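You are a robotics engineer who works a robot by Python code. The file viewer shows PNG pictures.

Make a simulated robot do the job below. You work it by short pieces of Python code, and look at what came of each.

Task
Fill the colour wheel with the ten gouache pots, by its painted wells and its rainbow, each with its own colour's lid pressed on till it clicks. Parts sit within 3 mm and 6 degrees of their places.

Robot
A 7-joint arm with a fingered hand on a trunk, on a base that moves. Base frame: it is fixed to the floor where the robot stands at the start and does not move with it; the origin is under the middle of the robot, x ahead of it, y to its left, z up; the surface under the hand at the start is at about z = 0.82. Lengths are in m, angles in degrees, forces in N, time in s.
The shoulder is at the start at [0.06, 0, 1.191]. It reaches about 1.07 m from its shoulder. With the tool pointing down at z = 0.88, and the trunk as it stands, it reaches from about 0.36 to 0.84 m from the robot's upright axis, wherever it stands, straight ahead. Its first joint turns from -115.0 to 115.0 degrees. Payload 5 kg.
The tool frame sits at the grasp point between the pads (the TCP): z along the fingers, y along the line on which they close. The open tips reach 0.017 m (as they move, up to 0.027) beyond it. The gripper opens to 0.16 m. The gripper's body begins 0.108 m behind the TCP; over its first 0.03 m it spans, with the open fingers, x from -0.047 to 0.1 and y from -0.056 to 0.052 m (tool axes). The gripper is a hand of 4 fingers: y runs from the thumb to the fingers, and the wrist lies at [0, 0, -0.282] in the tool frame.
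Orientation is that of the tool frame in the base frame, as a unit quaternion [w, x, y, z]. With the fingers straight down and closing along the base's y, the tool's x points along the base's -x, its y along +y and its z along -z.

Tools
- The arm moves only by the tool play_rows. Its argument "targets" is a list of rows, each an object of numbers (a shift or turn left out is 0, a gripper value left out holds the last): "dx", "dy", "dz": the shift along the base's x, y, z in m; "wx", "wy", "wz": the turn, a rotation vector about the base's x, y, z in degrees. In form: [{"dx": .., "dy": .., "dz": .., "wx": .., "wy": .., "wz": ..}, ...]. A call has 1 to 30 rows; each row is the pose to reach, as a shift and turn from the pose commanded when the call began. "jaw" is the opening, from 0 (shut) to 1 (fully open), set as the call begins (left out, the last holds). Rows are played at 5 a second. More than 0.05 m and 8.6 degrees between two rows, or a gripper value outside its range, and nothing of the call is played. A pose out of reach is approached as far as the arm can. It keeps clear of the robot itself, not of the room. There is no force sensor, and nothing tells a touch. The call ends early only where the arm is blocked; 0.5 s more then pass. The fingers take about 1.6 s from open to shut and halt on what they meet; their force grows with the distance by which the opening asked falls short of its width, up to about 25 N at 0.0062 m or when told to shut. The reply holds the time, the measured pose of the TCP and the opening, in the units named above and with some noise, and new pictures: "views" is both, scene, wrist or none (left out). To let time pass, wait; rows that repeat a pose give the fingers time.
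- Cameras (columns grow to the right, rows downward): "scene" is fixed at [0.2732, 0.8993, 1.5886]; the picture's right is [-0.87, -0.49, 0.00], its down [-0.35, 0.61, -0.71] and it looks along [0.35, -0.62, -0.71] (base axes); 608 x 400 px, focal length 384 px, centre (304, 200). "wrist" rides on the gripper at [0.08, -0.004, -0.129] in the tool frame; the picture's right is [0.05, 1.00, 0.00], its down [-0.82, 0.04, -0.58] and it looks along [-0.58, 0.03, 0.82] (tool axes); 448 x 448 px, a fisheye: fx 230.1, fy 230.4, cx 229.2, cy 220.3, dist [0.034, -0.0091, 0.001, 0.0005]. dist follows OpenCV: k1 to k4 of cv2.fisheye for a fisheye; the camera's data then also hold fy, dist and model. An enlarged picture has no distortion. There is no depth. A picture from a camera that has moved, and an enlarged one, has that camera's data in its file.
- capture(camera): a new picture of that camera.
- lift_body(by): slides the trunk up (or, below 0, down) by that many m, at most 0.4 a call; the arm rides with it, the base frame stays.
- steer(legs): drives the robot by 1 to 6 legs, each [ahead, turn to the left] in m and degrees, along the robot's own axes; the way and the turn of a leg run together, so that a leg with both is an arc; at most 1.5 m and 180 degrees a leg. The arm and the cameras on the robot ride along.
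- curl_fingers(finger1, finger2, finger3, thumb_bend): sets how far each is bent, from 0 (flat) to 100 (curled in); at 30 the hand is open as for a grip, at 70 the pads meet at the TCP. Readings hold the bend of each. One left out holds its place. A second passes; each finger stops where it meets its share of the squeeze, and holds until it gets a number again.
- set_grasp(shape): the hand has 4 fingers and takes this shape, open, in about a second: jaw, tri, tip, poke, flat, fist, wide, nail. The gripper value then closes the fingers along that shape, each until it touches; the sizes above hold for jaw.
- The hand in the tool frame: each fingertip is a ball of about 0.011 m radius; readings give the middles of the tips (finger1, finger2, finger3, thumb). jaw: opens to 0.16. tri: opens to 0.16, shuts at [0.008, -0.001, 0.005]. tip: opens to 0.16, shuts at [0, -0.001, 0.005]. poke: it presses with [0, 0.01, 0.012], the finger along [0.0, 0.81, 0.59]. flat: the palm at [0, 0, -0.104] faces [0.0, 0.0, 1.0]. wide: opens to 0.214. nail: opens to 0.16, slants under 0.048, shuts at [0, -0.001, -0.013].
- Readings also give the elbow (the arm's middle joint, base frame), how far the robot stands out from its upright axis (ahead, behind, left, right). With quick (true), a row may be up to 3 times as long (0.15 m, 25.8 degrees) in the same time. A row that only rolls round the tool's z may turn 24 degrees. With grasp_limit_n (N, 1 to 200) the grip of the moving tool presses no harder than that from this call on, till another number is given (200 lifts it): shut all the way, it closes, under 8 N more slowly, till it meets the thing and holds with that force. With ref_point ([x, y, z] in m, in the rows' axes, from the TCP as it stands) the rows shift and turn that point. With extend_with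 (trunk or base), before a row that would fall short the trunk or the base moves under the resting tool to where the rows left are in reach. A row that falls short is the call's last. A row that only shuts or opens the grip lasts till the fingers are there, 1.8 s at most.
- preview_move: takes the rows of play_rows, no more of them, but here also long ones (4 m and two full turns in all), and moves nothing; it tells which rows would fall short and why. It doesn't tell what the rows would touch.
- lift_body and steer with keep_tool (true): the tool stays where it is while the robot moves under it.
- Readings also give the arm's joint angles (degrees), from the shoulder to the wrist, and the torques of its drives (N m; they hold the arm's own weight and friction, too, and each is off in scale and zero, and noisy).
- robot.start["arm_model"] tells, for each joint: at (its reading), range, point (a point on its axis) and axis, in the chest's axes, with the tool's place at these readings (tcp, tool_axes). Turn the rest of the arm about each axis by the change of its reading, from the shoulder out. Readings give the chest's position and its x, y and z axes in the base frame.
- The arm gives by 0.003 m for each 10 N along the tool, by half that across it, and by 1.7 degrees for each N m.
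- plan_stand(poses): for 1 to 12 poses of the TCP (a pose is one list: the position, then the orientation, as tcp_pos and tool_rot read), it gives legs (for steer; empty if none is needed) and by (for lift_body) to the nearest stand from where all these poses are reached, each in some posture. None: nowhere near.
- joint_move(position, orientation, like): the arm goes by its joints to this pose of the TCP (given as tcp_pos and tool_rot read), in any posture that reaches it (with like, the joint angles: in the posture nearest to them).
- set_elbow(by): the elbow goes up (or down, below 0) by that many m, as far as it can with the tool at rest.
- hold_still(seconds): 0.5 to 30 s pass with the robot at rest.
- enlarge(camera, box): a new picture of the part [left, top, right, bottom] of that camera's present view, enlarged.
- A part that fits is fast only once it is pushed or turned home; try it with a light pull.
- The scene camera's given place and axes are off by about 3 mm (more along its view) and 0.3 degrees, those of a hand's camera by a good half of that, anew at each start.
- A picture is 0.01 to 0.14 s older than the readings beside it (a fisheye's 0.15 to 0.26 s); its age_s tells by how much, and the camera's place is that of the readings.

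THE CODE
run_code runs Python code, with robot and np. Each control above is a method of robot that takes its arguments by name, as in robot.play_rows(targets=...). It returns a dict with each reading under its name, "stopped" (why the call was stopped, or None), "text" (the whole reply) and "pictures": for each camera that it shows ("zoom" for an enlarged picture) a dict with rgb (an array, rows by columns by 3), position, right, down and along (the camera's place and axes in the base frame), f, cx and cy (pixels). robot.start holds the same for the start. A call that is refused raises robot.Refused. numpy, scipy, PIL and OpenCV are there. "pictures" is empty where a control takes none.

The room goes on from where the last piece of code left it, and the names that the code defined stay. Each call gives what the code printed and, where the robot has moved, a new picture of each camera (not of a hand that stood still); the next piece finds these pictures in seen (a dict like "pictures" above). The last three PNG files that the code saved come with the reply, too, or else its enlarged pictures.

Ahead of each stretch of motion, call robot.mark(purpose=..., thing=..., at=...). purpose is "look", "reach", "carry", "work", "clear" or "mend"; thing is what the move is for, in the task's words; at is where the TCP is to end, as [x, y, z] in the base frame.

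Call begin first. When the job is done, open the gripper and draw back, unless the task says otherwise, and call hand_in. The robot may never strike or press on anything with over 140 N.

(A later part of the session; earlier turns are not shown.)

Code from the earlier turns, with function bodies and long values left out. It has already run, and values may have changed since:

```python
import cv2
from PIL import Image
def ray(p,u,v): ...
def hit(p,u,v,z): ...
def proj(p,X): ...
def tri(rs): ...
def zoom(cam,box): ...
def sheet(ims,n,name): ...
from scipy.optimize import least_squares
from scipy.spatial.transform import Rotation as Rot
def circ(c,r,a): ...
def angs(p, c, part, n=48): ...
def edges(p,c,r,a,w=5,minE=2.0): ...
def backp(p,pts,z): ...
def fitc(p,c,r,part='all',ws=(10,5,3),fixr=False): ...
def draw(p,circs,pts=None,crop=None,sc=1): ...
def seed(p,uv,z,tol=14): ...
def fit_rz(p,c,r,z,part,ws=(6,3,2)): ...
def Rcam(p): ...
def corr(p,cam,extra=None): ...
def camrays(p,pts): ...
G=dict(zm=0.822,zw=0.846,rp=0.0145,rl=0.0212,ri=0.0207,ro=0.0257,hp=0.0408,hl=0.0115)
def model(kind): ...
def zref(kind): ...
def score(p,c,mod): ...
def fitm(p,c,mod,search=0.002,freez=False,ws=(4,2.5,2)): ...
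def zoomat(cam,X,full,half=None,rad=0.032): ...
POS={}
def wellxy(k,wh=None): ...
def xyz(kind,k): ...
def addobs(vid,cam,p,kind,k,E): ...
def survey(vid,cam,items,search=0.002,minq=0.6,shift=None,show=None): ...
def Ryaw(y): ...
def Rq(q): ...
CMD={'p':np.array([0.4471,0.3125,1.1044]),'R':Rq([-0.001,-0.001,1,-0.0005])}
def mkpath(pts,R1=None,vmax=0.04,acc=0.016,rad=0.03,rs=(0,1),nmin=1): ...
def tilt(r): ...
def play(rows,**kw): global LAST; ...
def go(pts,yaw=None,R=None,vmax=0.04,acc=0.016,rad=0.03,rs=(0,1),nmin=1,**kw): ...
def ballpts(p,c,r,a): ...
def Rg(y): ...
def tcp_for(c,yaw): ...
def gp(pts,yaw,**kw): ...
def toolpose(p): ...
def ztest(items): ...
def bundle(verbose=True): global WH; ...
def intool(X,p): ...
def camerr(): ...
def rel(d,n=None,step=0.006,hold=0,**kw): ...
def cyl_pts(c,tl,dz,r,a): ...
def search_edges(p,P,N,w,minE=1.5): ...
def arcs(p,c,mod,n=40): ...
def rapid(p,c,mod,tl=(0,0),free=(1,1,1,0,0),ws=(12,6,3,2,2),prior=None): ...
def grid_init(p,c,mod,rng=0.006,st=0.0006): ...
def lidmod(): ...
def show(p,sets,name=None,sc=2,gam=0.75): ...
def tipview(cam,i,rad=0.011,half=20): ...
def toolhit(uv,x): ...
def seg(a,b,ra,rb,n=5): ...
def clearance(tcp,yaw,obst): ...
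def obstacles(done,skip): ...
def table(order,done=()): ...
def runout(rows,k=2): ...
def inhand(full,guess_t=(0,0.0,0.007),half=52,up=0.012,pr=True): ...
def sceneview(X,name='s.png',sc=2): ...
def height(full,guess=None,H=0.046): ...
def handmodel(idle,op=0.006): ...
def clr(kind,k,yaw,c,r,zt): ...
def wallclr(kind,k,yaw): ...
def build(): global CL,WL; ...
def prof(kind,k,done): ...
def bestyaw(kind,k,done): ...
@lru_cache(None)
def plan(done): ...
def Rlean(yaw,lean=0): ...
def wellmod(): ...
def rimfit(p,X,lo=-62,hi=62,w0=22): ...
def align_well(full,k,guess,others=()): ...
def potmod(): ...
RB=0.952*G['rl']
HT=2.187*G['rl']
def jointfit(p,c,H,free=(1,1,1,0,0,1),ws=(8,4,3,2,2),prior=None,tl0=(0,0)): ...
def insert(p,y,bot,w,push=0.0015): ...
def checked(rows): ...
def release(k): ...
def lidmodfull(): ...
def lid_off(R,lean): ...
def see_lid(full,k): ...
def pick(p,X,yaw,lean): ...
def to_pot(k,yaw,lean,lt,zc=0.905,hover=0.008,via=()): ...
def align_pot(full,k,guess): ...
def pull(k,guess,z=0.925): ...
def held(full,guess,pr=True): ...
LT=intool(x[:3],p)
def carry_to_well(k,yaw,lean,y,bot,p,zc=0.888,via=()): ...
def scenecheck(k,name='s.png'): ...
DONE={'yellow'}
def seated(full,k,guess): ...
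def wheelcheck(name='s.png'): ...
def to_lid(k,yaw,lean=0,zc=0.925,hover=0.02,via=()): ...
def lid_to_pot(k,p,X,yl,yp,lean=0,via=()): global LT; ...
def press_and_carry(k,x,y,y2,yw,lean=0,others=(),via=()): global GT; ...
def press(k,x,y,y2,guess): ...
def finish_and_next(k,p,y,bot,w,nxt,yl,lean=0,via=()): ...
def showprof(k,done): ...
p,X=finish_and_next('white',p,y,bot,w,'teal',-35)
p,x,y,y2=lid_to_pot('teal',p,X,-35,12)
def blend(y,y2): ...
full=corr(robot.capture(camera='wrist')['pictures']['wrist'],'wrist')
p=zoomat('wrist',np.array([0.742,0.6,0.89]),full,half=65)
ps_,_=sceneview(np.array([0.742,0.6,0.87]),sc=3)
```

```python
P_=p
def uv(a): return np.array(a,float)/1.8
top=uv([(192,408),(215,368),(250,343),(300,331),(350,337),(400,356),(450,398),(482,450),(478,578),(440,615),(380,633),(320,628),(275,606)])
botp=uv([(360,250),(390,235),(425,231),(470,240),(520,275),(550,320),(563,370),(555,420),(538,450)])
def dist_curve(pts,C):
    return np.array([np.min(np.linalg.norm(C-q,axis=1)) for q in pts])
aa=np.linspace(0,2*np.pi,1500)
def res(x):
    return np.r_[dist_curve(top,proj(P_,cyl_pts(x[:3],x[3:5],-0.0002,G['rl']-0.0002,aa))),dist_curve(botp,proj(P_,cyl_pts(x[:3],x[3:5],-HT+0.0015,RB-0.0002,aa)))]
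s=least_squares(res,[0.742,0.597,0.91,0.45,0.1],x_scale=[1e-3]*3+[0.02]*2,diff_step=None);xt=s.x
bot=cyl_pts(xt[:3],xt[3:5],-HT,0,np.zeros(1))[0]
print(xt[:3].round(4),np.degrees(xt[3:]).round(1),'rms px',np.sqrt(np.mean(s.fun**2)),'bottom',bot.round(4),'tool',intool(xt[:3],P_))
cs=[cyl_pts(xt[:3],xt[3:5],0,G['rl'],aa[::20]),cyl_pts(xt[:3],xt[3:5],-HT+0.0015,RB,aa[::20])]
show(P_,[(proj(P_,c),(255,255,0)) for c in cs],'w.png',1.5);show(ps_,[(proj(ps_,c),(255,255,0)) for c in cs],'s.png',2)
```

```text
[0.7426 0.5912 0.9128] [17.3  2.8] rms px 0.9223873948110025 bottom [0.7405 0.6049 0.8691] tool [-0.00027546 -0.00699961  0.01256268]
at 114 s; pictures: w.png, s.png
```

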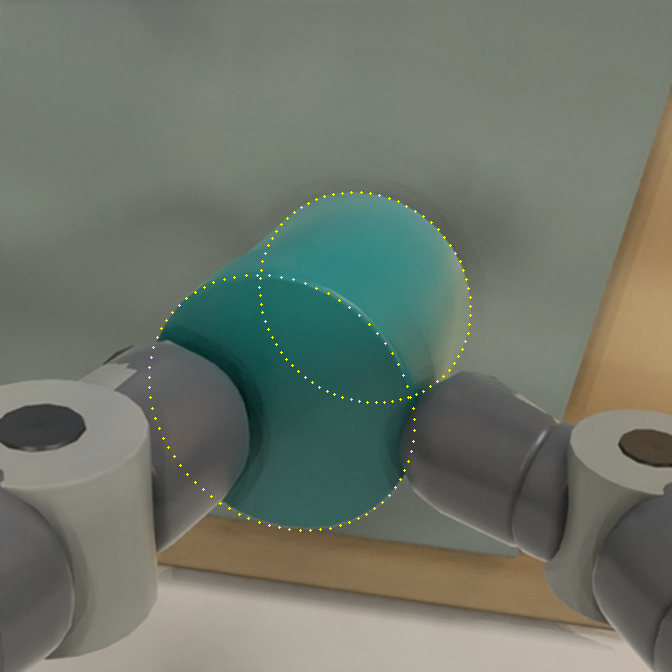

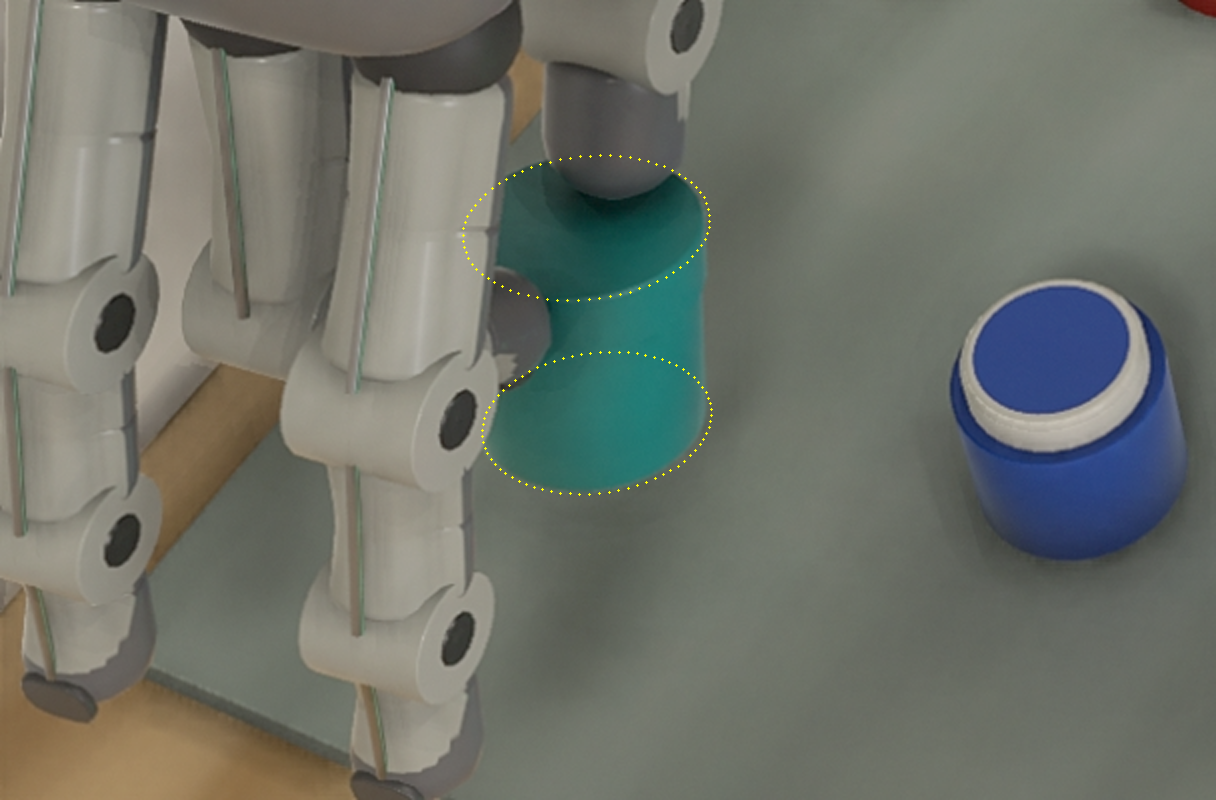

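```python
robot.mark(purpose='mend',thing='teal pot, tilted in the pinch',at=[0.742,0.6,0.884])
t,R=toolpose(P_);ref=bot-t;rv=-0.85*np.array([xt[3],xt[4],0]);d=np.array([0.001,-0.002,G['zm']+0.0003-bot[2]]);rows=[]
for f,g in((0.15,0.15),(0.42,0.42),(0.7,0.72),(0.9,0.94),(1,1),(1,1)):
    q=d*f+ref-Rot.from_rotvec(rv*g).apply(ref);wv=np.degrees(rv*g)
    rows.append(dict(dx=float(q[0]),dy=float(q[1]),dz=float(q[2]),wx=float(wv[0]),wy=float(wv[1]),wz=0.))
play(checked(rows));ps_,a=sceneview(np.array([0.742,0.6,0.85]),None)
r=rel([0,0,0],jaw=0.38);full=camerr();ps_,b=sceneview(np.array([0.742,0.6,0.85]),None);sheet([a,b],2,'s.png')
p=zoomat('wrist',np.array([0.742,0.6,0.86]),full,half=56);show(p,[],'w.png',1.5)
```

```text
t 115.9 tcp [0.7404, 0.6133, 0.8826] err [-1.5  2.6  0.7] rerr [-0.31 -0.04  0.04] w 0.0273 f [-0.0003  0.021   0.0041] th [-0.0002 -0.0232  0.0029] 
   tq [-1.72, -38.95, 0.96, -9.91, -0.03, 0.16, -0.04] 
t 117.6 tcp [0.7402, 0.6131, 0.8823] err [-1.7  2.4  0.4] rerr [-0.21  0.07 -0.09] w 0.0604 f [-0.0001  0.0408  0.0056] th [-0.0001 -0.0433  0.0037] 
   tq [-1.12, -39.18, 0.62, -11.16, -0.19, -0.08, -0.07] 
   cam-derived err [-1.4   0.54  0.15] [-0.29  0.21 -0.06]
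at 118 s; pictures: scene, wrist, s.png, w.png
```

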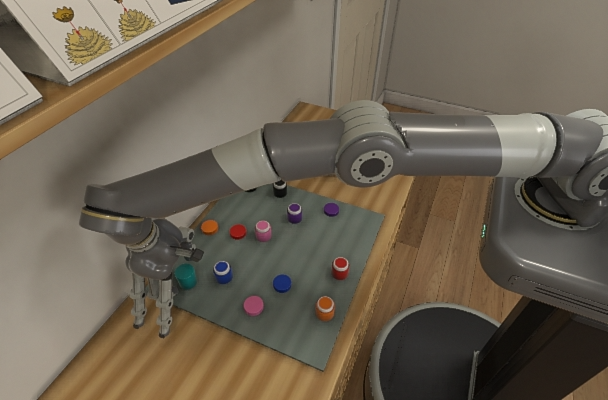

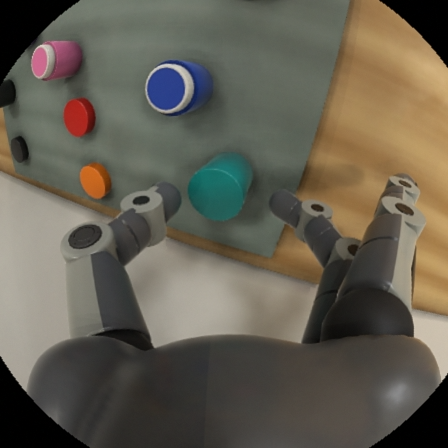

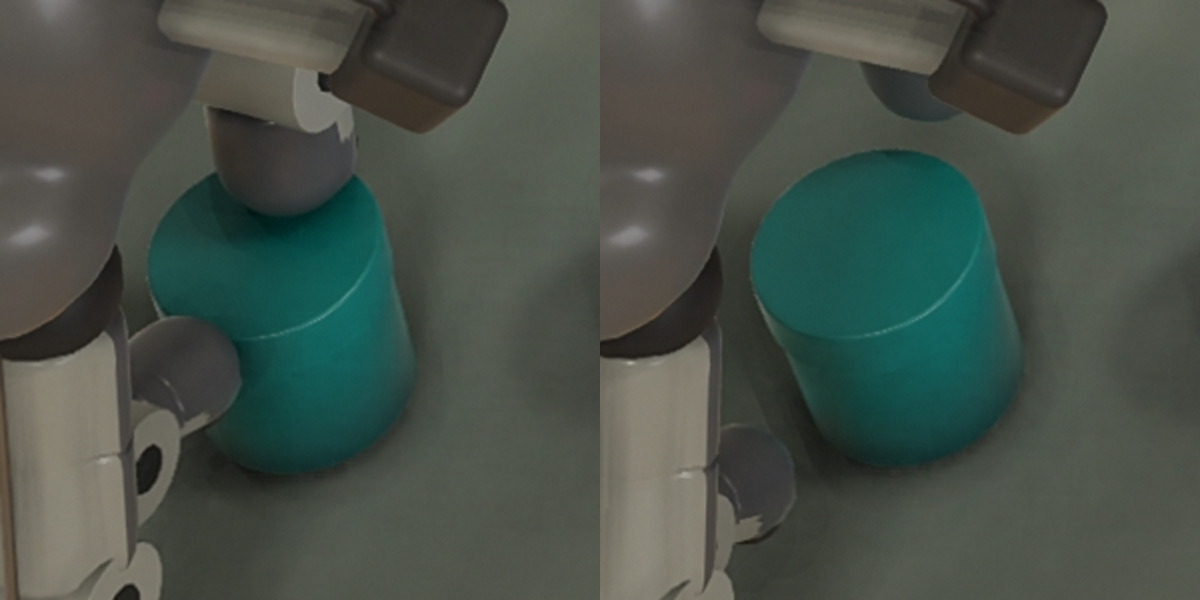

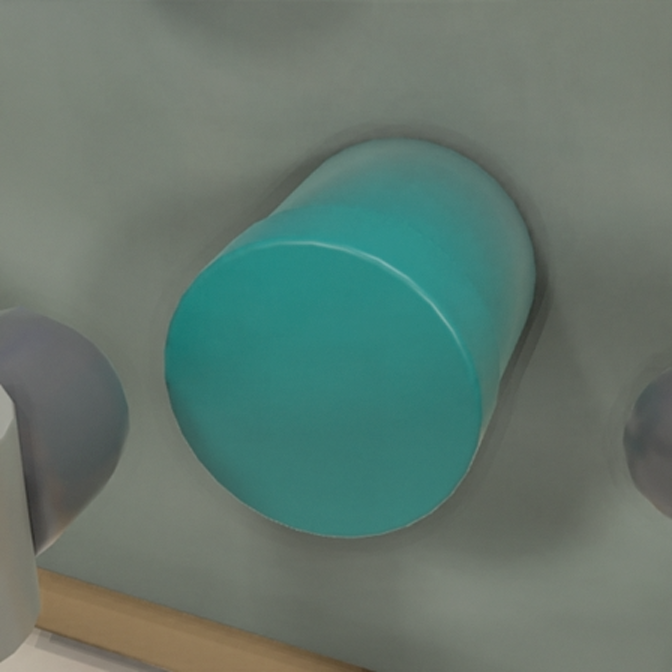

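```python
X=np.array([0.7415,0.603,G['zm']+HT]);c=grid_init(p,X,[(-0.0003,G['rl'],122,238),(-HT+0.002,RB,-78,78)],0.005)
y,q,pts,P=jointfit(p,c,HT,free=(1,1,1,0,0,0));print(y,q);y2,q2,_,_=jointfit(p,y[:3],HT,ws=(3,2,2));print(y2,q2)
GRIP=np.array([-0.0002,0.0,0.0008])
t,R=toolpose(p);Rr=Rlean(12,0)*CMD['R'].inv();d=y[:3]-Rr.as_matrix()@R@GRIP-t;print(d)
POS['pot','teal']=y[:2].copy()
robot.mark(purpose='mend',thing='teal pot, gripped deeper by its lid',at=[*y[:2].round(3),0.872])
go([CMD['p']+d],R=Rlean(12,0),acc=0.006,nmin=4)
r=rel([0,0,0],jaw=0,grasp_limit_n=14);full=camerr();p,h,a=height(full,GRIP,HT)
def pull(k,guess,z=0.92):
    robot.mark(purpose='work',thing='light pull on the '+k+' lid',at=[*POS['pot',k].round(3),z])
    L=z-CMD['p'][2];zs=L*np.array([0.02,0.1,0.25,0.45,0.66,0.84,0.96,1,1])
    play([dict(dz=float(q)) for q in zs],grasp_limit_n=14);full=camerr()
    p,y,bot,s_=held(full,guess+[0,0,0.0005]);return p,y,bot,show(p,s_,sc=1.5)
p,y,bot,b=pull('teal',intool(h[:3],p));GT=intool(y[:3],p);sheet([a,b],2,'w.png')
```

```text
[0.74235122 0.60082133 0.87179723 0.         0.         0.04586488] 0.9416666666666667
[0.74212339 0.60087647 0.87207416 0.         0.         0.04545206] 0.975
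[ 0.00165319 -0.01047419 -0.00941145]
t 118.9 tcp [0.7427, 0.6012, 0.874] err [-0.9  1.   1.6] rerr [ 0.13 -0.1  -0.18] w 0.0604 f [-0.0001  0.0408  0.0056] th [-0.0001 -0.0433  0.0037] 
   tq [-1.2, -37.83, 3.17, -10.4, 0.31, -0.03, 0.06] 
t 121.3 tcp [0.7428, 0.601, 0.8732] err [-0.8  0.8  0.8] rerr [ 0.13 -0.1  -0.18] w 0.035 f [-0.0004  0.0282  0.0058] th [-0.0008 -0.0287  0.0039] 
   tq [-1.03, -38.76, 3.06, -10.52, 0.23, -0.25, 0.1] 
   cam-derived err [-1.67  0.29 -1.28] [-0.06 -0.06 -0.06]
   H 45.39 q 0.93 lid top [0.7414 0.6018 0.8712] tool [ 0.19  1.37 -0.07]
t 123.3 tcp [0.7436, 0.6003, 0.9207] err [0.  0.1 0.7] rerr [ 0.13 -0.1  -0.18] w 0.035 f [-0.0004  0.0282  0.0058] th [-0.0008 -0.0287  0.0039] 
   tq [-1.81, -37.69, 2.36, -11.13, 0.13, -0.03, 0.0] 
   cam-derived err [-0.55 -0.41  0.24] [-0.   -0.1  -0.15]
   held: top [0.7425 0.6012 0.9202] tool [0.23 1.48 0.01] tilt [-0.14 -0.41] bottom [0.7428 0.6011 0.8744] q 0.94
at 123 s; pictures: scene, wrist, w.png
```

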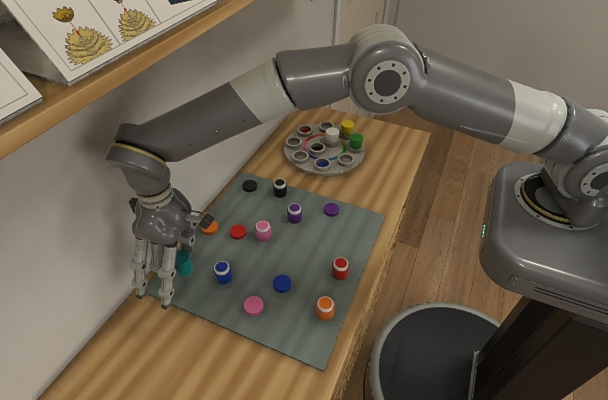

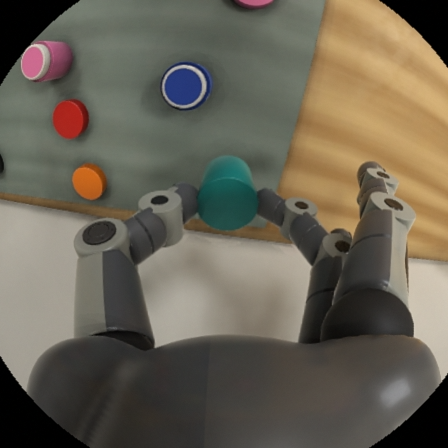

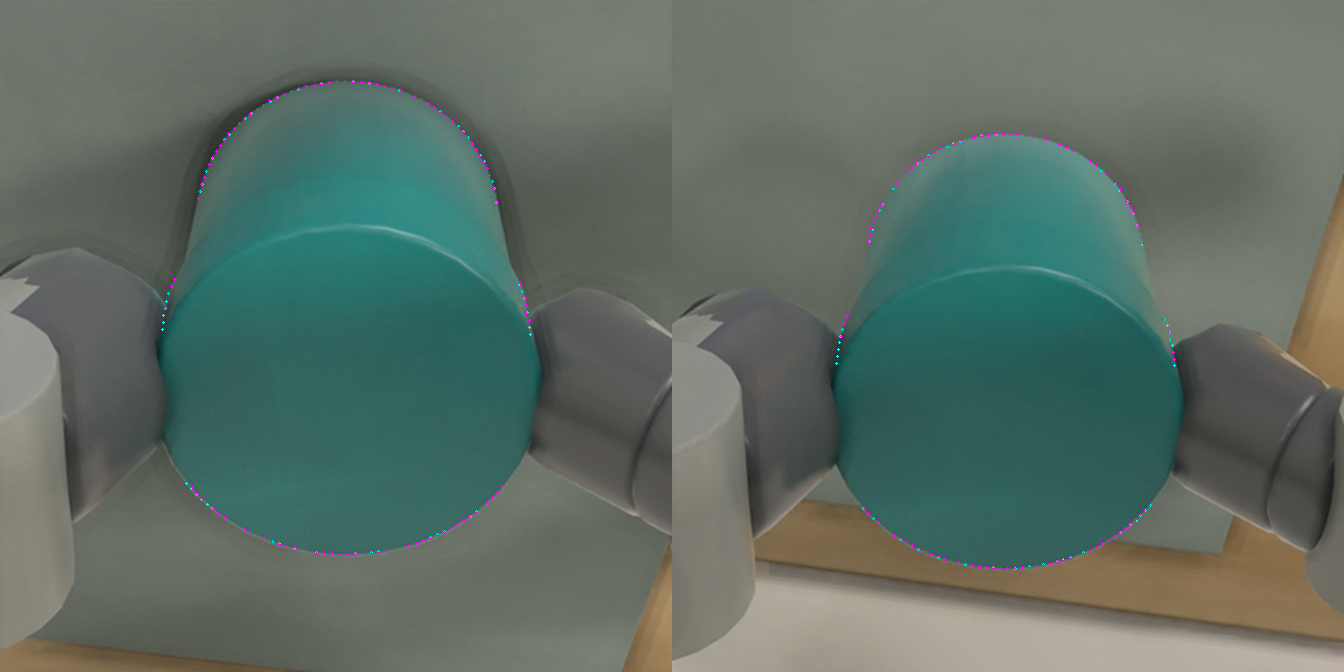

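```python
carry_to_well('teal',40,0,y,bot,p);full=camerr()
p,y,bot,w,im=align_well(full,'teal',GT,('black','blue'));Image.fromarray(im).save('w.png');_=scenecheck('teal')
showprof('orange',DONE|{'teal'})
```

```text
t 127.7 tcp [0.6093, 0.0352, 0.8989] err [-0.9 -0.5  0.7] rerr [-0.11 -0.04 -0.12] w 0.035 f [-0.0004  0.0282  0.0058] th [-0.0008 -0.0287  0.0039] 
   tq [-1.58, -28.64, 2.96, -7.51, 0.08, -0.15, 0.03] 
   cam-derived err [-1.29 -0.39  0.89] [-0.13 -0.16 -0.08]
   held: top [0.6106 0.0385 0.897 ] tool [-3.27  1.42  2.08] tilt [-3.1  2.1] bottom [0.6089 0.036  0.8512] q 0.88
   well [0.6073 0.038  0.8476] vs map [-1.13  1.63  0.  ] q 0.87 well-bottom mm [-1.62  2.01 -3.6 ]
      black vs map [-0.66  1.96  0.  ] q 0.30 free z [-1.52  1.59  0.91] q 0.28
      blue vs map [-0.89  2.06  0.  ] q 0.80 free z [-1.38  1.57  0.73] q 0.80
lid 0:8 5:13 10:9 15:5
pot -60:28 -55:34 -50:38 -45:38 -40:40 -35:43 -30:48 -25:47 -20:45 -15:43 -10:41 -5:40 0:39 5:38 10:38 15:39 20:39 25:41 30:43 35:45 40:47 45:49 50:52 55:55 60:58 65:61 70:63 75:62 80:62 85:62 90:62
well -60:10 -55:13 -50:16 -45:19 -40:23 -35:27 -30:30 -25:33 -20:31 -15:24 -10:17 -5:11
at 128 s; pictures: scene, wrist, w.png, s.png
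```

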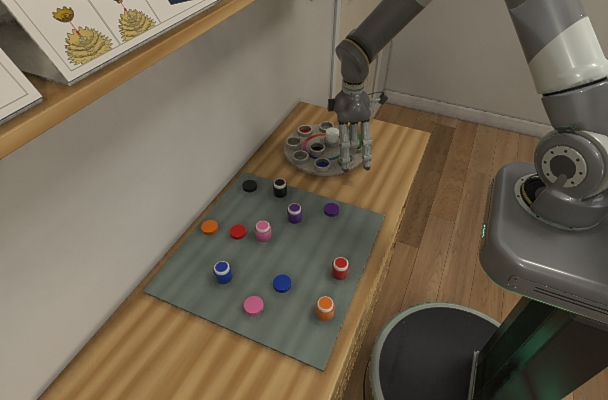

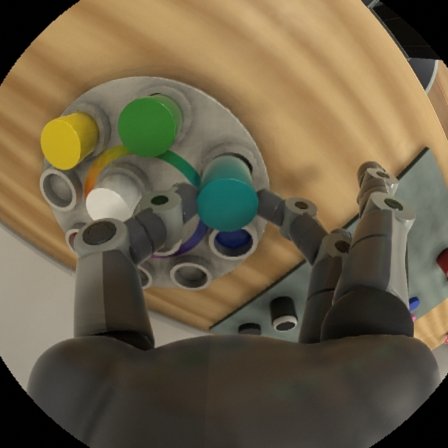

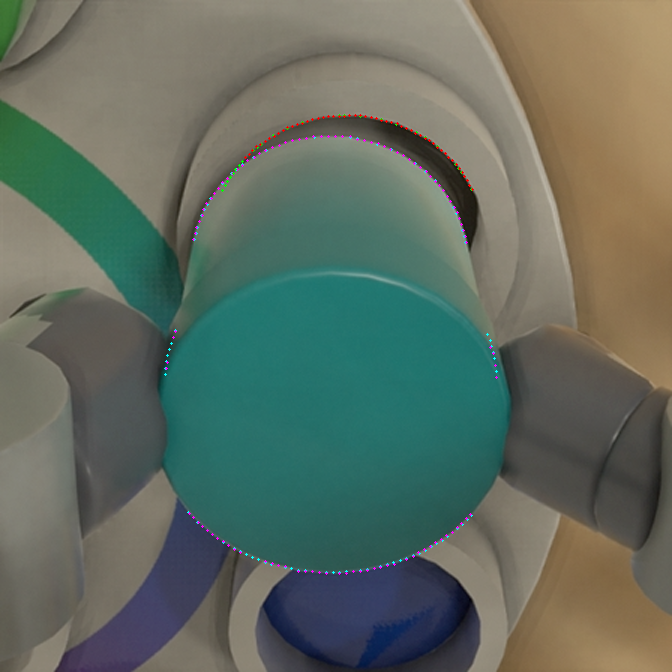

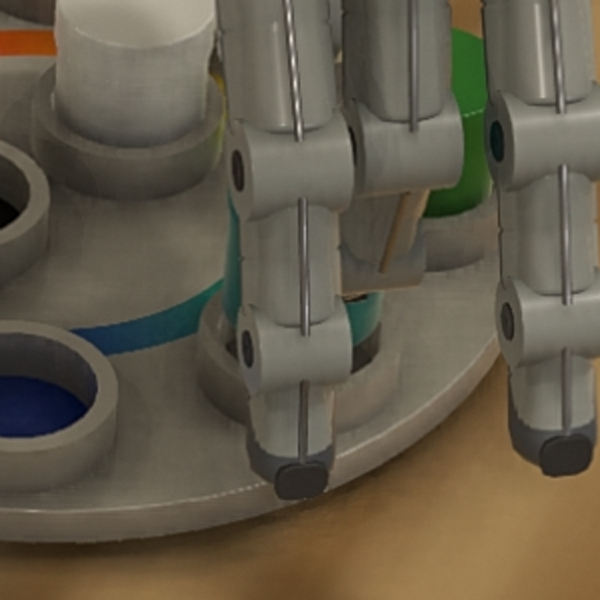

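```python
def held2(full,gt,pr=True):
    t,R=toolpose(full);X=t+R@np.array(gt);p=zoomat('wrist',X-[0,0,0.02],full,half=56)
    y,q,pts,P=jointfit(p,X,HT,free=(1,1,1,1,1,0),ws=(10,6,4,3,2,2),prior=np.array([0.0003,0.0003,0.00005,0.1,0.1,1]))
    bot=cyl_pts(y[:3],y[3:5],-HT,0,np.zeros(1))[0]
    if pr: print('   held: top',y[:3].round(4),'tool',(intool(y[:3],p)*1000).round(2),'tilt',np.degrees(y[3:5]).round(2),'bottom',bot.round(4),'q %.2f'%q)
    return p,y,bot,[(P,(0,255,255)),(pts,(255,0,255)),(proj(p,cyl_pts(y[:3],y[3:5],-0.0002,G['rl']-0.0003,np.linspace(0,6.28,36))),(255,255,0))]
def align_well(full,k,guess,others=()):
    p,y,bot,sets=held2(full,guess);X=xyz('well',k)
    w,q,pts,P=rimfit(p,X);dzs=[]
    for j in others:
        Xj=xyz('well',j);pj=zoomat('wrist',Xj,full,rad=0.04)
        if pj is None: continue
        c,qj,E=fitm(pj,Xj+np.r_[(w-X)[:2],0],model('well'),0.0016);c2,q2,E=fitm(pj,c,model('well'),0,freez=True,ws=(3,2,2))
        print('     ',j,'vs map',((c-Xj)*1000).round(2),'q %.2f'%qj,'free z',((c2-Xj)*1000).round(2),'q %.2f'%q2)
        if q2>0.7: dzs.append(c2[2]-Xj[2])
    if dzs: w=hit(p,*proj(p,w)[0],w[2]+0.7*np.mean(dzs))
    print('   well',w.round(4),'vs map',((w-X)*1000).round(2),'q %.2f'%q,'well-bottom mm',((w-bot)*1000).round(2))
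    return p,y,bot,w,show(p,sets+[(P,(0,255,0)),(pts,(255,0,0))],sc=1.5)
p,y,bot,w,im=align_well(full,'teal',GT,('blue',));Image.fromarray(im).save('w.png')
```

```text
held: top [0.6079 0.0362 0.9   ] tool [ 0.26  1.33 -1.  ] tilt [-0.51 -0.81] bottom [0.6085 0.0357 0.8542] q 0.85
      blue vs map [-0.88  2.05  0.  ] q 0.80 free z [-1.38  1.57  0.72] q 0.80
   well [0.6071 0.0379 0.8481] vs map [-1.29  1.48  0.51] q 0.87 well-bottom mm [-1.46  2.13 -6.09]
at 128 s; pictures: w.png
```

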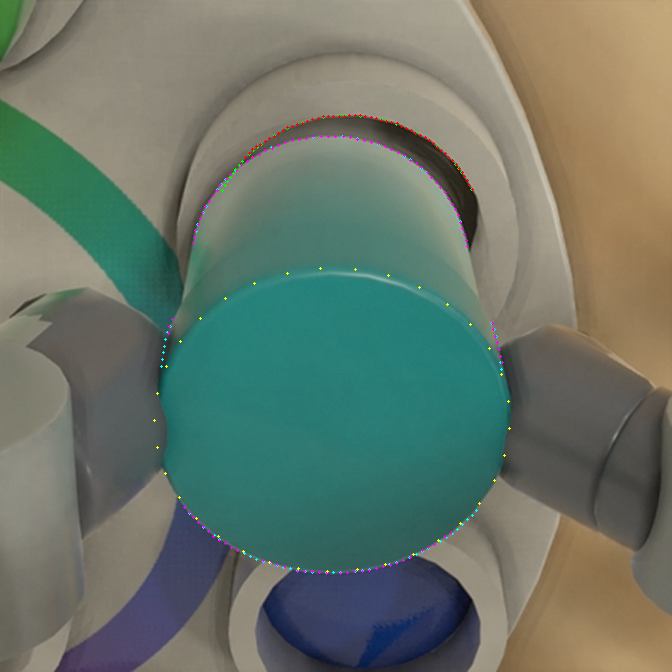

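```python
w=w+[0,0,0.0005]
p,X=finish_and_next('teal',p,y,bot,w,'orange',5,-8)
```

```text
t 129.4 tcp [0.6096, 0.0377, 0.8805] err [0.2 0.3 3.5] rerr [-0.39 -0.16 -0.23] w 0.035 f [-0.0004  0.0282  0.0058] th [-0.0008 -0.0287  0.0039] 
   tq [-1.41, -27.95, 3.08, -6.63, 0.11, -0.06, 0.01] 
   cam-derived err [-0.92 -1.42  2.42] [-0.49 -0.27 -0.13]
   lid top [0.6077 0.0369 0.8802] tool [ 0.05  1.21 -0.76] q 0.76 | free tilt: tool [ 0.15  1.3  -1.28] [-1.4  0.2] 0.8
   lid top above rim 32.6 (seated 31.9) xy vs map [-0.7  0.5]
t 130.9 tcp [0.6087, 0.0362, 0.8779] err [-0.7 -1.2  0.9] rerr [-0.39 -0.16 -0.23] w 0.0517 f [0.0001 0.0362 0.0064] th [ 0.0002 -0.0386  0.0036] 
   tq [-1.21, -28.73, 2.89, -6.97, 0.1, -0.1, 0.02] 
t 134.8 tcp [0.8016, 0.4504, 0.8657] err [-1.6  0.   1.6] rerr [-0.14  0.19  0.16] w 0.0518 f [0.0001 0.0362 0.0064] th [ 0.0002 -0.0386  0.0036] 
   tq [-0.9, -36.74, 2.15, -9.48, 0.13, -0.35, 0.08] 
   cam-derived err [-0.47 -0.61  0.85] [-0.23  0.19  0.05]
   lid [0.8034 0.4491 0.8376] vs map [ 0.2 -0.4  0.3] tool [ 3.18 -0.58 27.18] q 1.00
   scene: red [0. 0.] | orange [0.  0.1] | yellow* [0.1 0.3] q1.0 | green* [0.3 0.7] q0.9 | teal* [0.1 0.2] q0.9 | blue [-0. -0.] | purple [-0.1 -0. ] | pink [-0.  0.] | black [-0.  0.] | white* [-0.1 -0.9] q0.9
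at 135 s; pictures: scene, wrist, w.png, s.png
```

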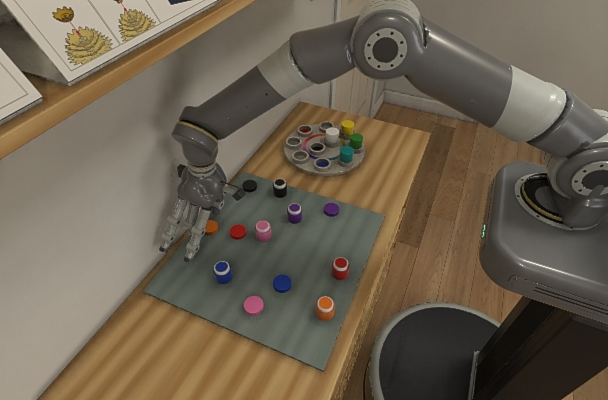

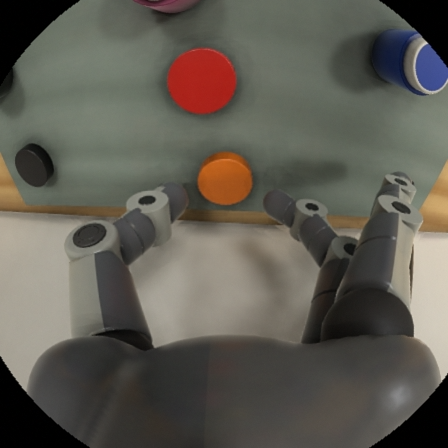

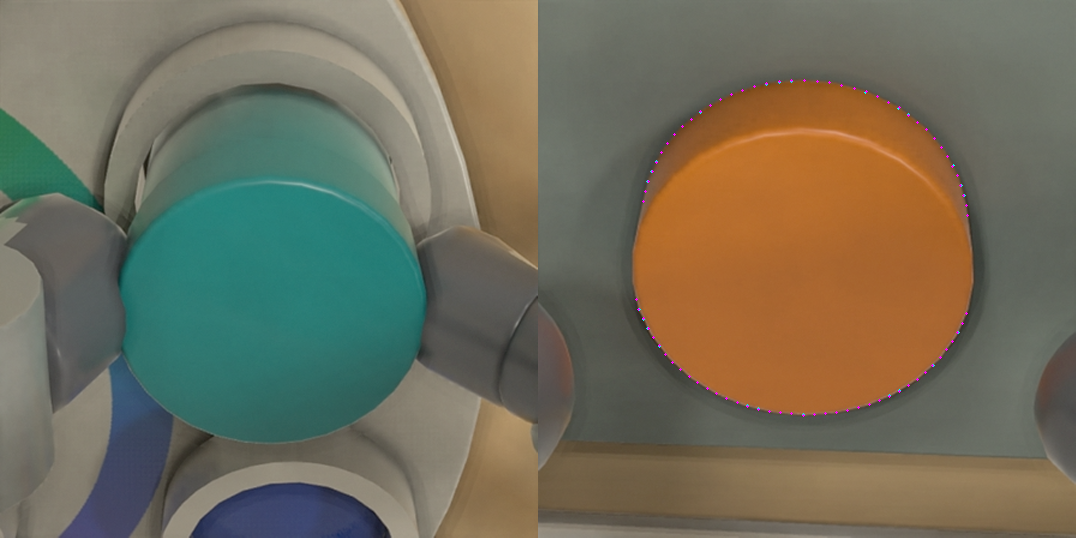

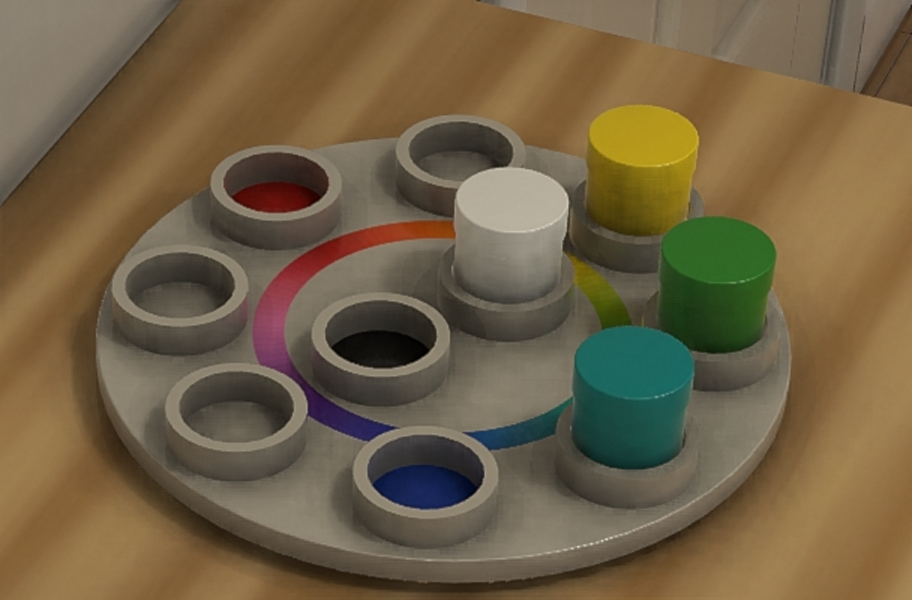

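```python
p,x,y,y2=lid_to_pot('orange',p,X,5,0,-8)
```

```text
descend [ -0.3  -0.1 -19.8]
t 135.9 tcp [0.8034, 0.4511, 0.8476] err [0.5 0.8 3.3] rerr [-0.25  0.19  0.15] w 0.0519 f [0.0001 0.0362 0.0064] th [ 0.0002 -0.0386  0.0036] 
   tq [-1.97, -34.64, 1.32, -9.18, 0.11, -0.36, 0.12] 
t 136.6 tcp [0.8026, 0.4497, 0.8469] err [-0.3 -0.6  2.6] rerr [-0.36  0.07  0.14] w 0.0404 f [-0.0004  0.0301  0.0056] th [-0.0014 -0.0345  0.0042] 
   tq [-1.47, -33.96, 2.33, -8.93, 0.38, -0.23, -0.03] 
   cam-derived err [-0.93 -0.11  2.76] [-0.44  0.13  0.07]
   lid top [0.8024 0.4498 0.8386] tool [ 0.75 -0.37  8.49] q 1.0 | free tilt: tool [ 0.68 -0.38  8.7 ] [ 0.1 -0.3] 1.0
t 140.6 tcp [0.4339, 0.5164, 0.8968] err [-1.2  0.1  1.1] rerr [-0.33 -0.02 -0.14] w 0.0373 f [0.     0.0282 0.0064] th [ 0.0006 -0.0309  0.0033] 
   tq [-0.62, -22.31, 1.05, -6.09, 0.1, -0.29, -0.02] 
   cam-derived err [-1.16  0.6  -0.18] [-0.43  0.04 -0.07]
   lid top [0.4346 0.5163 0.8862] tool [ 0.61 -0.48  9.35] q 0.95 | free tilt: tool [ 0.53 -0.55  9.65] [ 0.4 -0.6] 0.95
   pot [0.4336 0.517  0.868 ] vs map [-0.9  1.1  0. ] q 0.90 free z [0.4349 0.517  0.8648] q 1.00 pot-lid mm [ -0.96   0.65 -18.18] [  0.32   0.68 -21.37]
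at 141 s; pictures: scene, wrist, w.png, s.png
```

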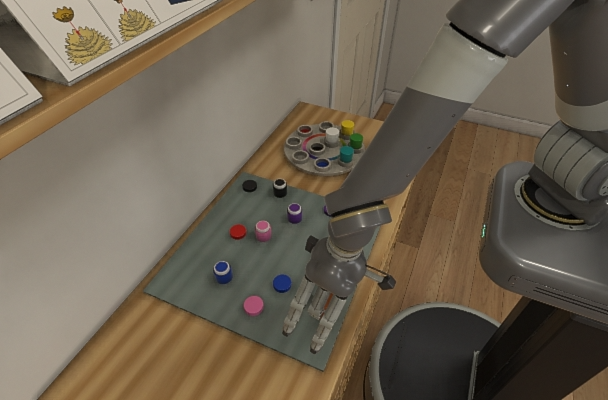

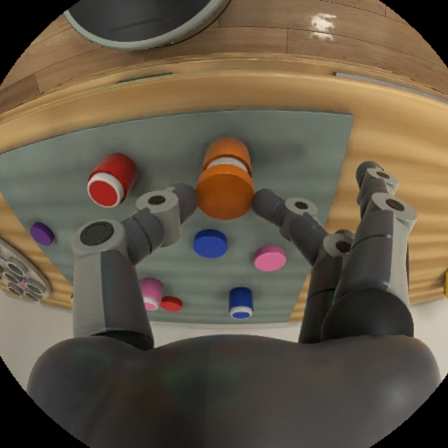

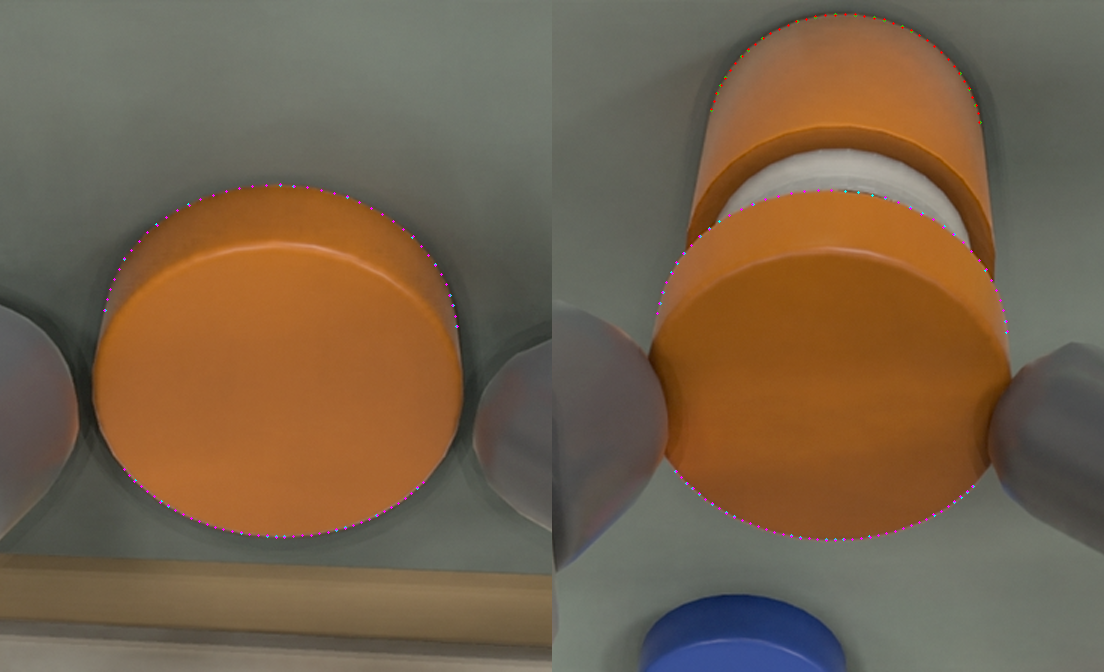

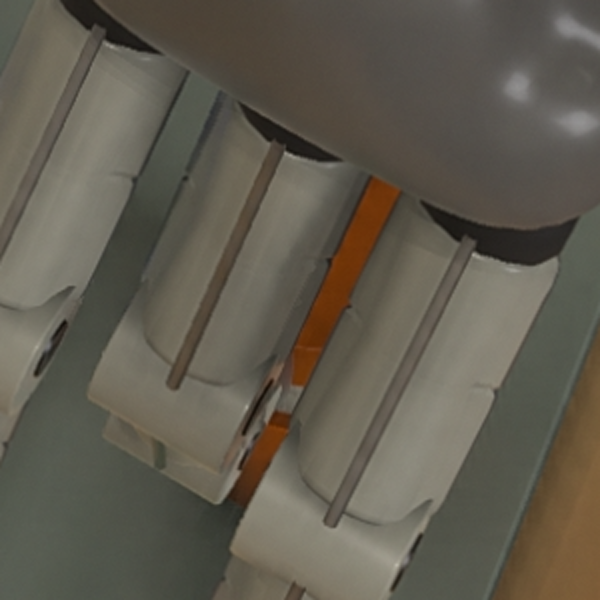

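```python
def press(k,x,y,y2,guess):
    d=(y+y2)/2-x[:3];D=-d[2];z0=CMD['p'][2]
    robot.mark(purpose='work',thing='press the '+k+' lid home',at=[*POS['pot',k].round(3),0.875])
    zs=[0.003,D-0.0122,D-0.009,D-0.006,D-0.0035,D-0.0015,D-0.0005]
    play([dict(dx=float(d[0]),dy=float(d[1]),dz=float(-z)) for z in zs])
    full=corr(robot.capture(camera='wrist')['pictures']['wrist'],'wrist');p,h,a=height(full,guess-[0,0,0.001],HT+0.001)
    if h[5]>HT+0.0045: return None,[a]
    play([dict(dz=-z) for z in(0.0005,0.0025,0.005,0.0075,0.0075)],grasp_limit_n=25);full=camerr();p,h,b=height(full,guess-[0,0,0.003],HT)
    g=intool(h[:3],p)
    if h[5]>HT+0.0012: return None,[a,b]
    if g[2]>0.0025:
        robot.mark(purpose='reach',thing=k+' lid, gripped at its middle to carry the pot',at=[*POS['pot',k].round(3),0.872])
        play([dict(dz=0.004),dict(dz=0.007)])
        zt=z0-(D-(HT-G['hp']))-(guess[2]-0.0008)-CMD['p'][2]
        play([dict(dz=0.0),dict(dz=float(zt*0.5)),dict(dz=float(zt))],jaw=0.30)
        rel([0,0,0],jaw=0,grasp_limit_n=14);full=camerr();p,h,b=height(full,np.r_[g[:2],0.0008],HT);g=intool(h[:3],p)
    return g,[a,b]
def press_and_carry(k,x,y,y2,yw,lean=0,others=(),via=()):
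    global GT
    g,ims=press(k,x,y,y2,LT)
    if g is None or not -0.005<g[2]<0.0035 or LAST['gripper_width']<0.033:
        sheet(ims,3,'x.png');raise RuntimeError('check the lid / grip')
    p,y,bot,im=pull(k,g);ims.append(im)
    p,y,bot,_=held2(p if False else corr(robot.capture(camera='wrist')['pictures']['wrist'],'wrist'),g);GT=intool(y[:3],p)
    sheet([cv2.resize(i[:,100:572],None,fx=0.7,fy=0.7,interpolation=cv2.INTER_AREA) for i in ims],3,'x.png')
    _,q,_,_=jointfit(p,y[:3],HT,free=(1,1,1,1,1,0),ws=(2,),tl0=y[3:5])
    assert q>0.65 and np.abs(np.degrees(y[3:5])).max()<4 and LAST['gripper_width']>0.033,('pot not along?',q)
    carry_to_well(k,yw,lean,y,bot,p,via=via);full=camerr()
    p,y,bot,w,im=align_well(full,k,GT,others);Image.fromarray(im).save('w.png');scenecheck(k)
    return p,y,bot,w
p,y,bot,w=press_and_carry('orange',x,y,y2,-20,-8,('red','black'))
showprof('red',DONE|{'orange'})
```

```text
t 142.2 tcp [0.434, 0.5174, 0.8808] err [-0.7  0.4  4.4] rerr [-0.33 -0.02 -0.25] w 0.0377 f [0.     0.0282 0.0064] th [ 0.0006 -0.0309  0.0033] 
   tq [-1.68, -20.39, 1.38, -5.01, 0.1, -0.42, 0.03] 
   H 45.77 q 0.96 lid top [0.4348 0.5154 0.8707] tool [ 0.35 -0.46  8.41]
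t 143.2 tcp [0.4351, 0.5157, 0.8778] err [ 0.4 -1.3  8.9] rerr [-0.34 -0.15 -0.14] w 0.0381 f [-0.0002  0.0272  0.0048] th [-0.0001 -0.03    0.0029] 
   tq [-2.47, -15.07, 2.45, -3.03, 0.39, -0.73, 0.08] 
   cam-derived err [-0.17  0.97  8.27] [-0.37 -0.24 -0.07]
   H 45.85 q 0.96 lid top [0.435  0.5182 0.8713] tool [0.38 0.28 5.88]
t 143.9 tcp [0.4349, 0.5165, 0.8791] err [ 0.2 -0.5  3.2] rerr [-0.34 -0.15 -0.14] w 0.0379 f [-0.0002  0.0272  0.0048] th [-0.0001 -0.03    0.0029] 
   tq [-1.3, -18.51, 1.68, -3.62, 0.32, -0.31, 0.03] 
t 145.6 tcp [0.434, 0.5164, 0.8714] err [-0.7 -0.6  0.4] rerr [-0.33  0.09 -0.25] w 0.048 f [0.0002 0.0344 0.0066] th [-0.0013 -0.036   0.0035] 
   tq [-1.21, -22.98, 0.38, -5.5, 0.05, -0.46, 0.03] 
t 146.9 tcp [0.434, 0.5164, 0.8712] err [-0.7 -0.6  0.2] rerr [-0.33  0.09 -0.25] w 0.0357 f [-0.0002  0.0279  0.0058] th [-0.0003 -0.0292  0.0041] 
   tq [-1.23, -22.99, 0.77, -5.45, 0.04, -0.36, 0.0] 
   cam-derived err [-1.89 -1.01  0.1 ] [-0.44  0.02 -0.15]
   H 43.94 q 0.70 lid top [0.4318 0.5162 0.8746] tool [ 0.51  0.25 -3.6 ]
t 148.8 tcp [0.434, 0.5163, 0.9218] err [-0.7 -0.7  1.8] rerr [-0.33  0.09 -0.25] w 0.0359 f [-0.0002  0.0279  0.0058] th [-0.0003 -0.0292  0.0041] 
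   tq [-0.97, -21.3, 1.19, -6.71, 0.04, -0.29, 0.01] 
   cam-derived err [-0.74 -1.18  1.58] [-0.4  -0.01 -0.06]
   held: top [0.4352 0.5171 0.9232] tool [-1.4   1.31 -1.46] tilt [-1.75  0.49] bottom [0.4348 0.5157 0.8774] q 0.96
   held: top [0.4351 0.5171 0.9233] tool [-1.33  1.29 -1.52] tilt [-1.72  0.39] bottom [0.4348 0.5157 0.8774] q 0.96
t 153.6 tcp [0.7403, -0.0917, 0.8958] err [ 0.3 -0.9 -0.6] rerr [-0.09  0.1   0.14] w 0.0359 f [-0.0002  0.0279  0.0058] th [-0.0003 -0.0292  0.0041] 
   tq [-1.28, -36.29, 1.44, -10.18, 0.33, -0.42, 0.05] 
   cam-derived err [-0.47  0.65  0.42] [-0.27  0.22  0.25]
   held: top [ 0.7425 -0.0891  0.8982] tool [-2.59  2.   -0.95] tilt [-1.89  2.94] bottom [ 0.7402 -0.0906  0.8524] q 0.90
      red vs map [-0.6   1.46  0.  ] q 0.57 free z [ 0.48  1.82 -1.48] q 0.58
      black vs map [-0.24  1.07  0.  ] q 0.99 free z [ 0.22  1.63 -1.12] q 0.99
   well [ 0.7402 -0.0894  0.8468] vs map [ 0.33  1.71 -0.78] q 1.00 well-bottom mm [-0.    1.17 -5.57]
lid -30:7 -25:11 -20:16 -15:20 -10:11 55:8 60:18 65:18 70:13 75:8
pot -60:27 -55:29 -50:33 -45:33 -40:29 -35:27 -30:27 -25:27 -20:29 -15:33 -10:37 -5:43 0:50 5:57 10:65 15:73 20:81 25:89 30:97 35:105 40:113 45:113 50:110 55:107 60:105 65:102 70:99 75:97 80:94 85:92 90:90
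well -25:5 -20:7 -15:10 -10:13 -5:16 0:19 5:23 10:27 15:30 20:33 25:37 30:32 35:24 40:15 45:7
at 154 s; pictures: scene, wrist, x.png, w.png, s.png
```

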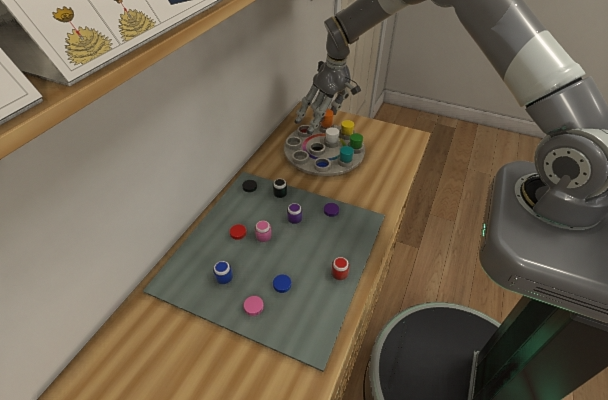

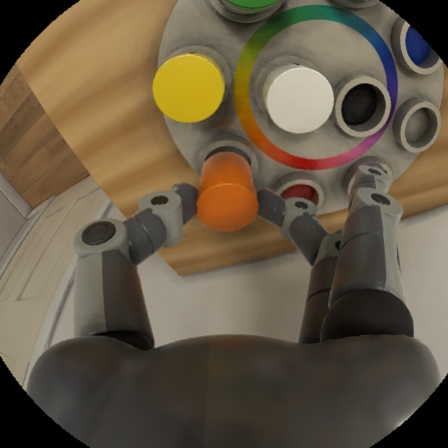

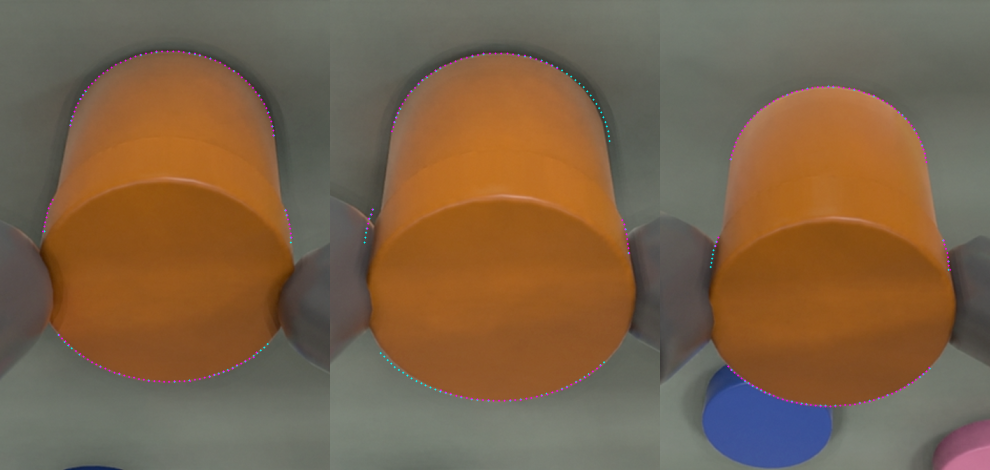

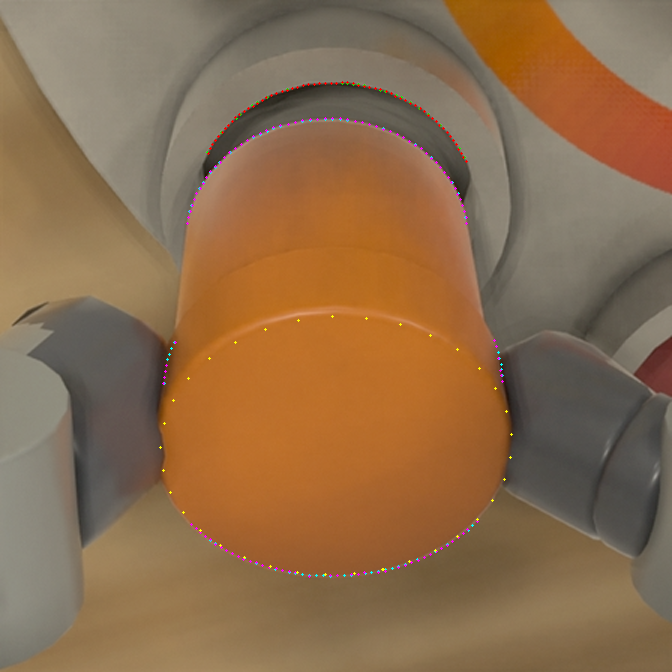

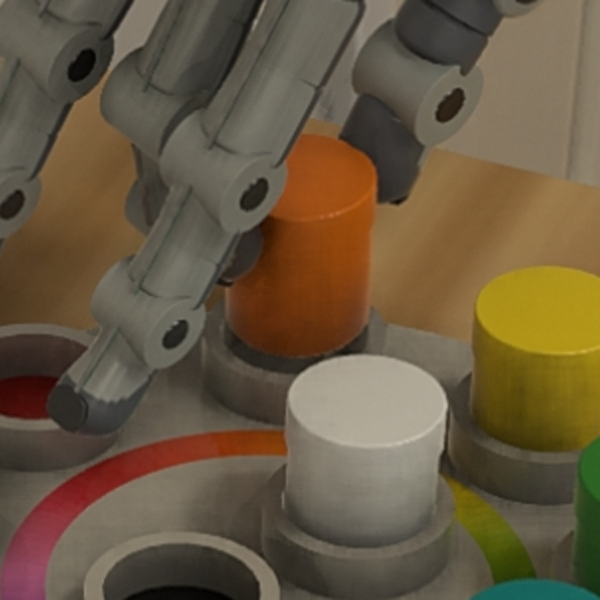

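```python
def jointfit2(p,c,tl0=(0,0),ws=(10,7,5,4,3,3),prior=np.array([0.001,0.001,0.0002,0.1,0.1])):
    x=np.r_[c,tl0].astype(float);x00=x.copy()
    for w in ws:
        a0=np.arctan2(p['position'][1]-x[1],p['position'][0]-x[0]);A=lambda lo,hi,n:a0+np.radians(np.linspace(lo,hi,n))
        def f(x,da=0):
            c,tl=x[:3],x[3:5]
            return proj(p,np.vstack([cyl_pts(c,tl,-0.0003,G['rl'],A(118,242,48)+da),cyl_pts(c,tl,-HT+0.002,RB,A(-80,80,56)+da),cyl_pts(c,tl,-0.0002,G['rl']-0.0003,A(-55,55,30)+da)]))
        P=f(x);T=f(x,0.01)-P;N=np.stack([T[:,1],-T[:,0]],1);N/=np.linalg.norm(N,axis=1)[:,None]
        pts,ok=search_edges(p,P,N,w,1.0);wt=np.r_[np.ones(104),np.full(30,0.5)]
        s=least_squares(lambda q:np.r_[(((f(q)-pts)*N).sum(1)*wt)[ok],(q-x00)/prior*0.5],x,loss='cauchy',f_scale=max(0.5,w/5),x_scale=np.array([1e-3]*3+[0.02]*2));x=s.x
    good=np.abs(s.fun[:ok.sum()])<1.0
    return x,good.sum()/len(P),pts[ok][good],f(x)
def held2(full,gt,pr=True):
    t,R=toolpose(full);X=t+R@np.array(gt);p=zoomat('wrist',X-[0,0,0.02],full,half=56)
    c=grid_init(p,X,[(-0.0003,G['rl'],122,238),(-HT+0.002,RB,-78,78),(-0.0002,G['rl']-0.0003,-55,55)],0.003,0.0004)
    y,q,pts,P=jointfit2(p,c,prior=np.array([0.002,0.002,0.0005,0.1,0.1]))
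    bot=cyl_pts(y[:3],y[3:5],-HT,0,np.zeros(1))[0];p['q']=q
    if pr: print('   held: top',y[:3].round(4),'tool',(intool(y[:3],p)*1000).round(2),'tilt',np.degrees(y[3:5]).round(2),'bottom',bot.round(4),'q %.2f'%q)
    return p,y,bot,[(P,(0,255,255)),(pts,(255,0,255))]
full=corr(robot.capture(camera='wrist')['pictures']['wrist'],'wrist')
p,y,bot,w,im=align_well(full,'orange',GT,('black',));Image.fromarray(im).save('w.png')
fs=corr(robot.capture(camera='scene')['pictures']['scene'],'scene');pz=zoomat('scene',bot,fs)
md=[(-HT+0.002,RB,-70,70)];yy,q,pts,P=rapid(pz,y[:3],md,free=(1,1,0,0,0),ws=(5,3,2));print('scene: pot bottom - well',((yy[:2]-wellxy('orange'))*1000).round(2),q,'at lid top z',y[2])
```

```text
held: top [ 0.742  -0.0888  0.8985] tool [-2.02  2.02 -1.38] tilt [-2.18  2.23] bottom [ 0.7402 -0.0906  0.8527] q 0.89
      black vs map [-0.23  1.07  0.  ] q 0.99 free z [ 0.22  1.65 -1.15] q 0.99
   well [ 0.7402 -0.0894  0.8468] vs map [ 0.34  1.71 -0.8 ] q 1.00 well-bottom mm [ 0.    1.17 -5.92]
scene: pot bottom - well [-0.63  2.15] 0.775 at lid top z 0.8984970155814963
at 154 s; pictures: w.png
```

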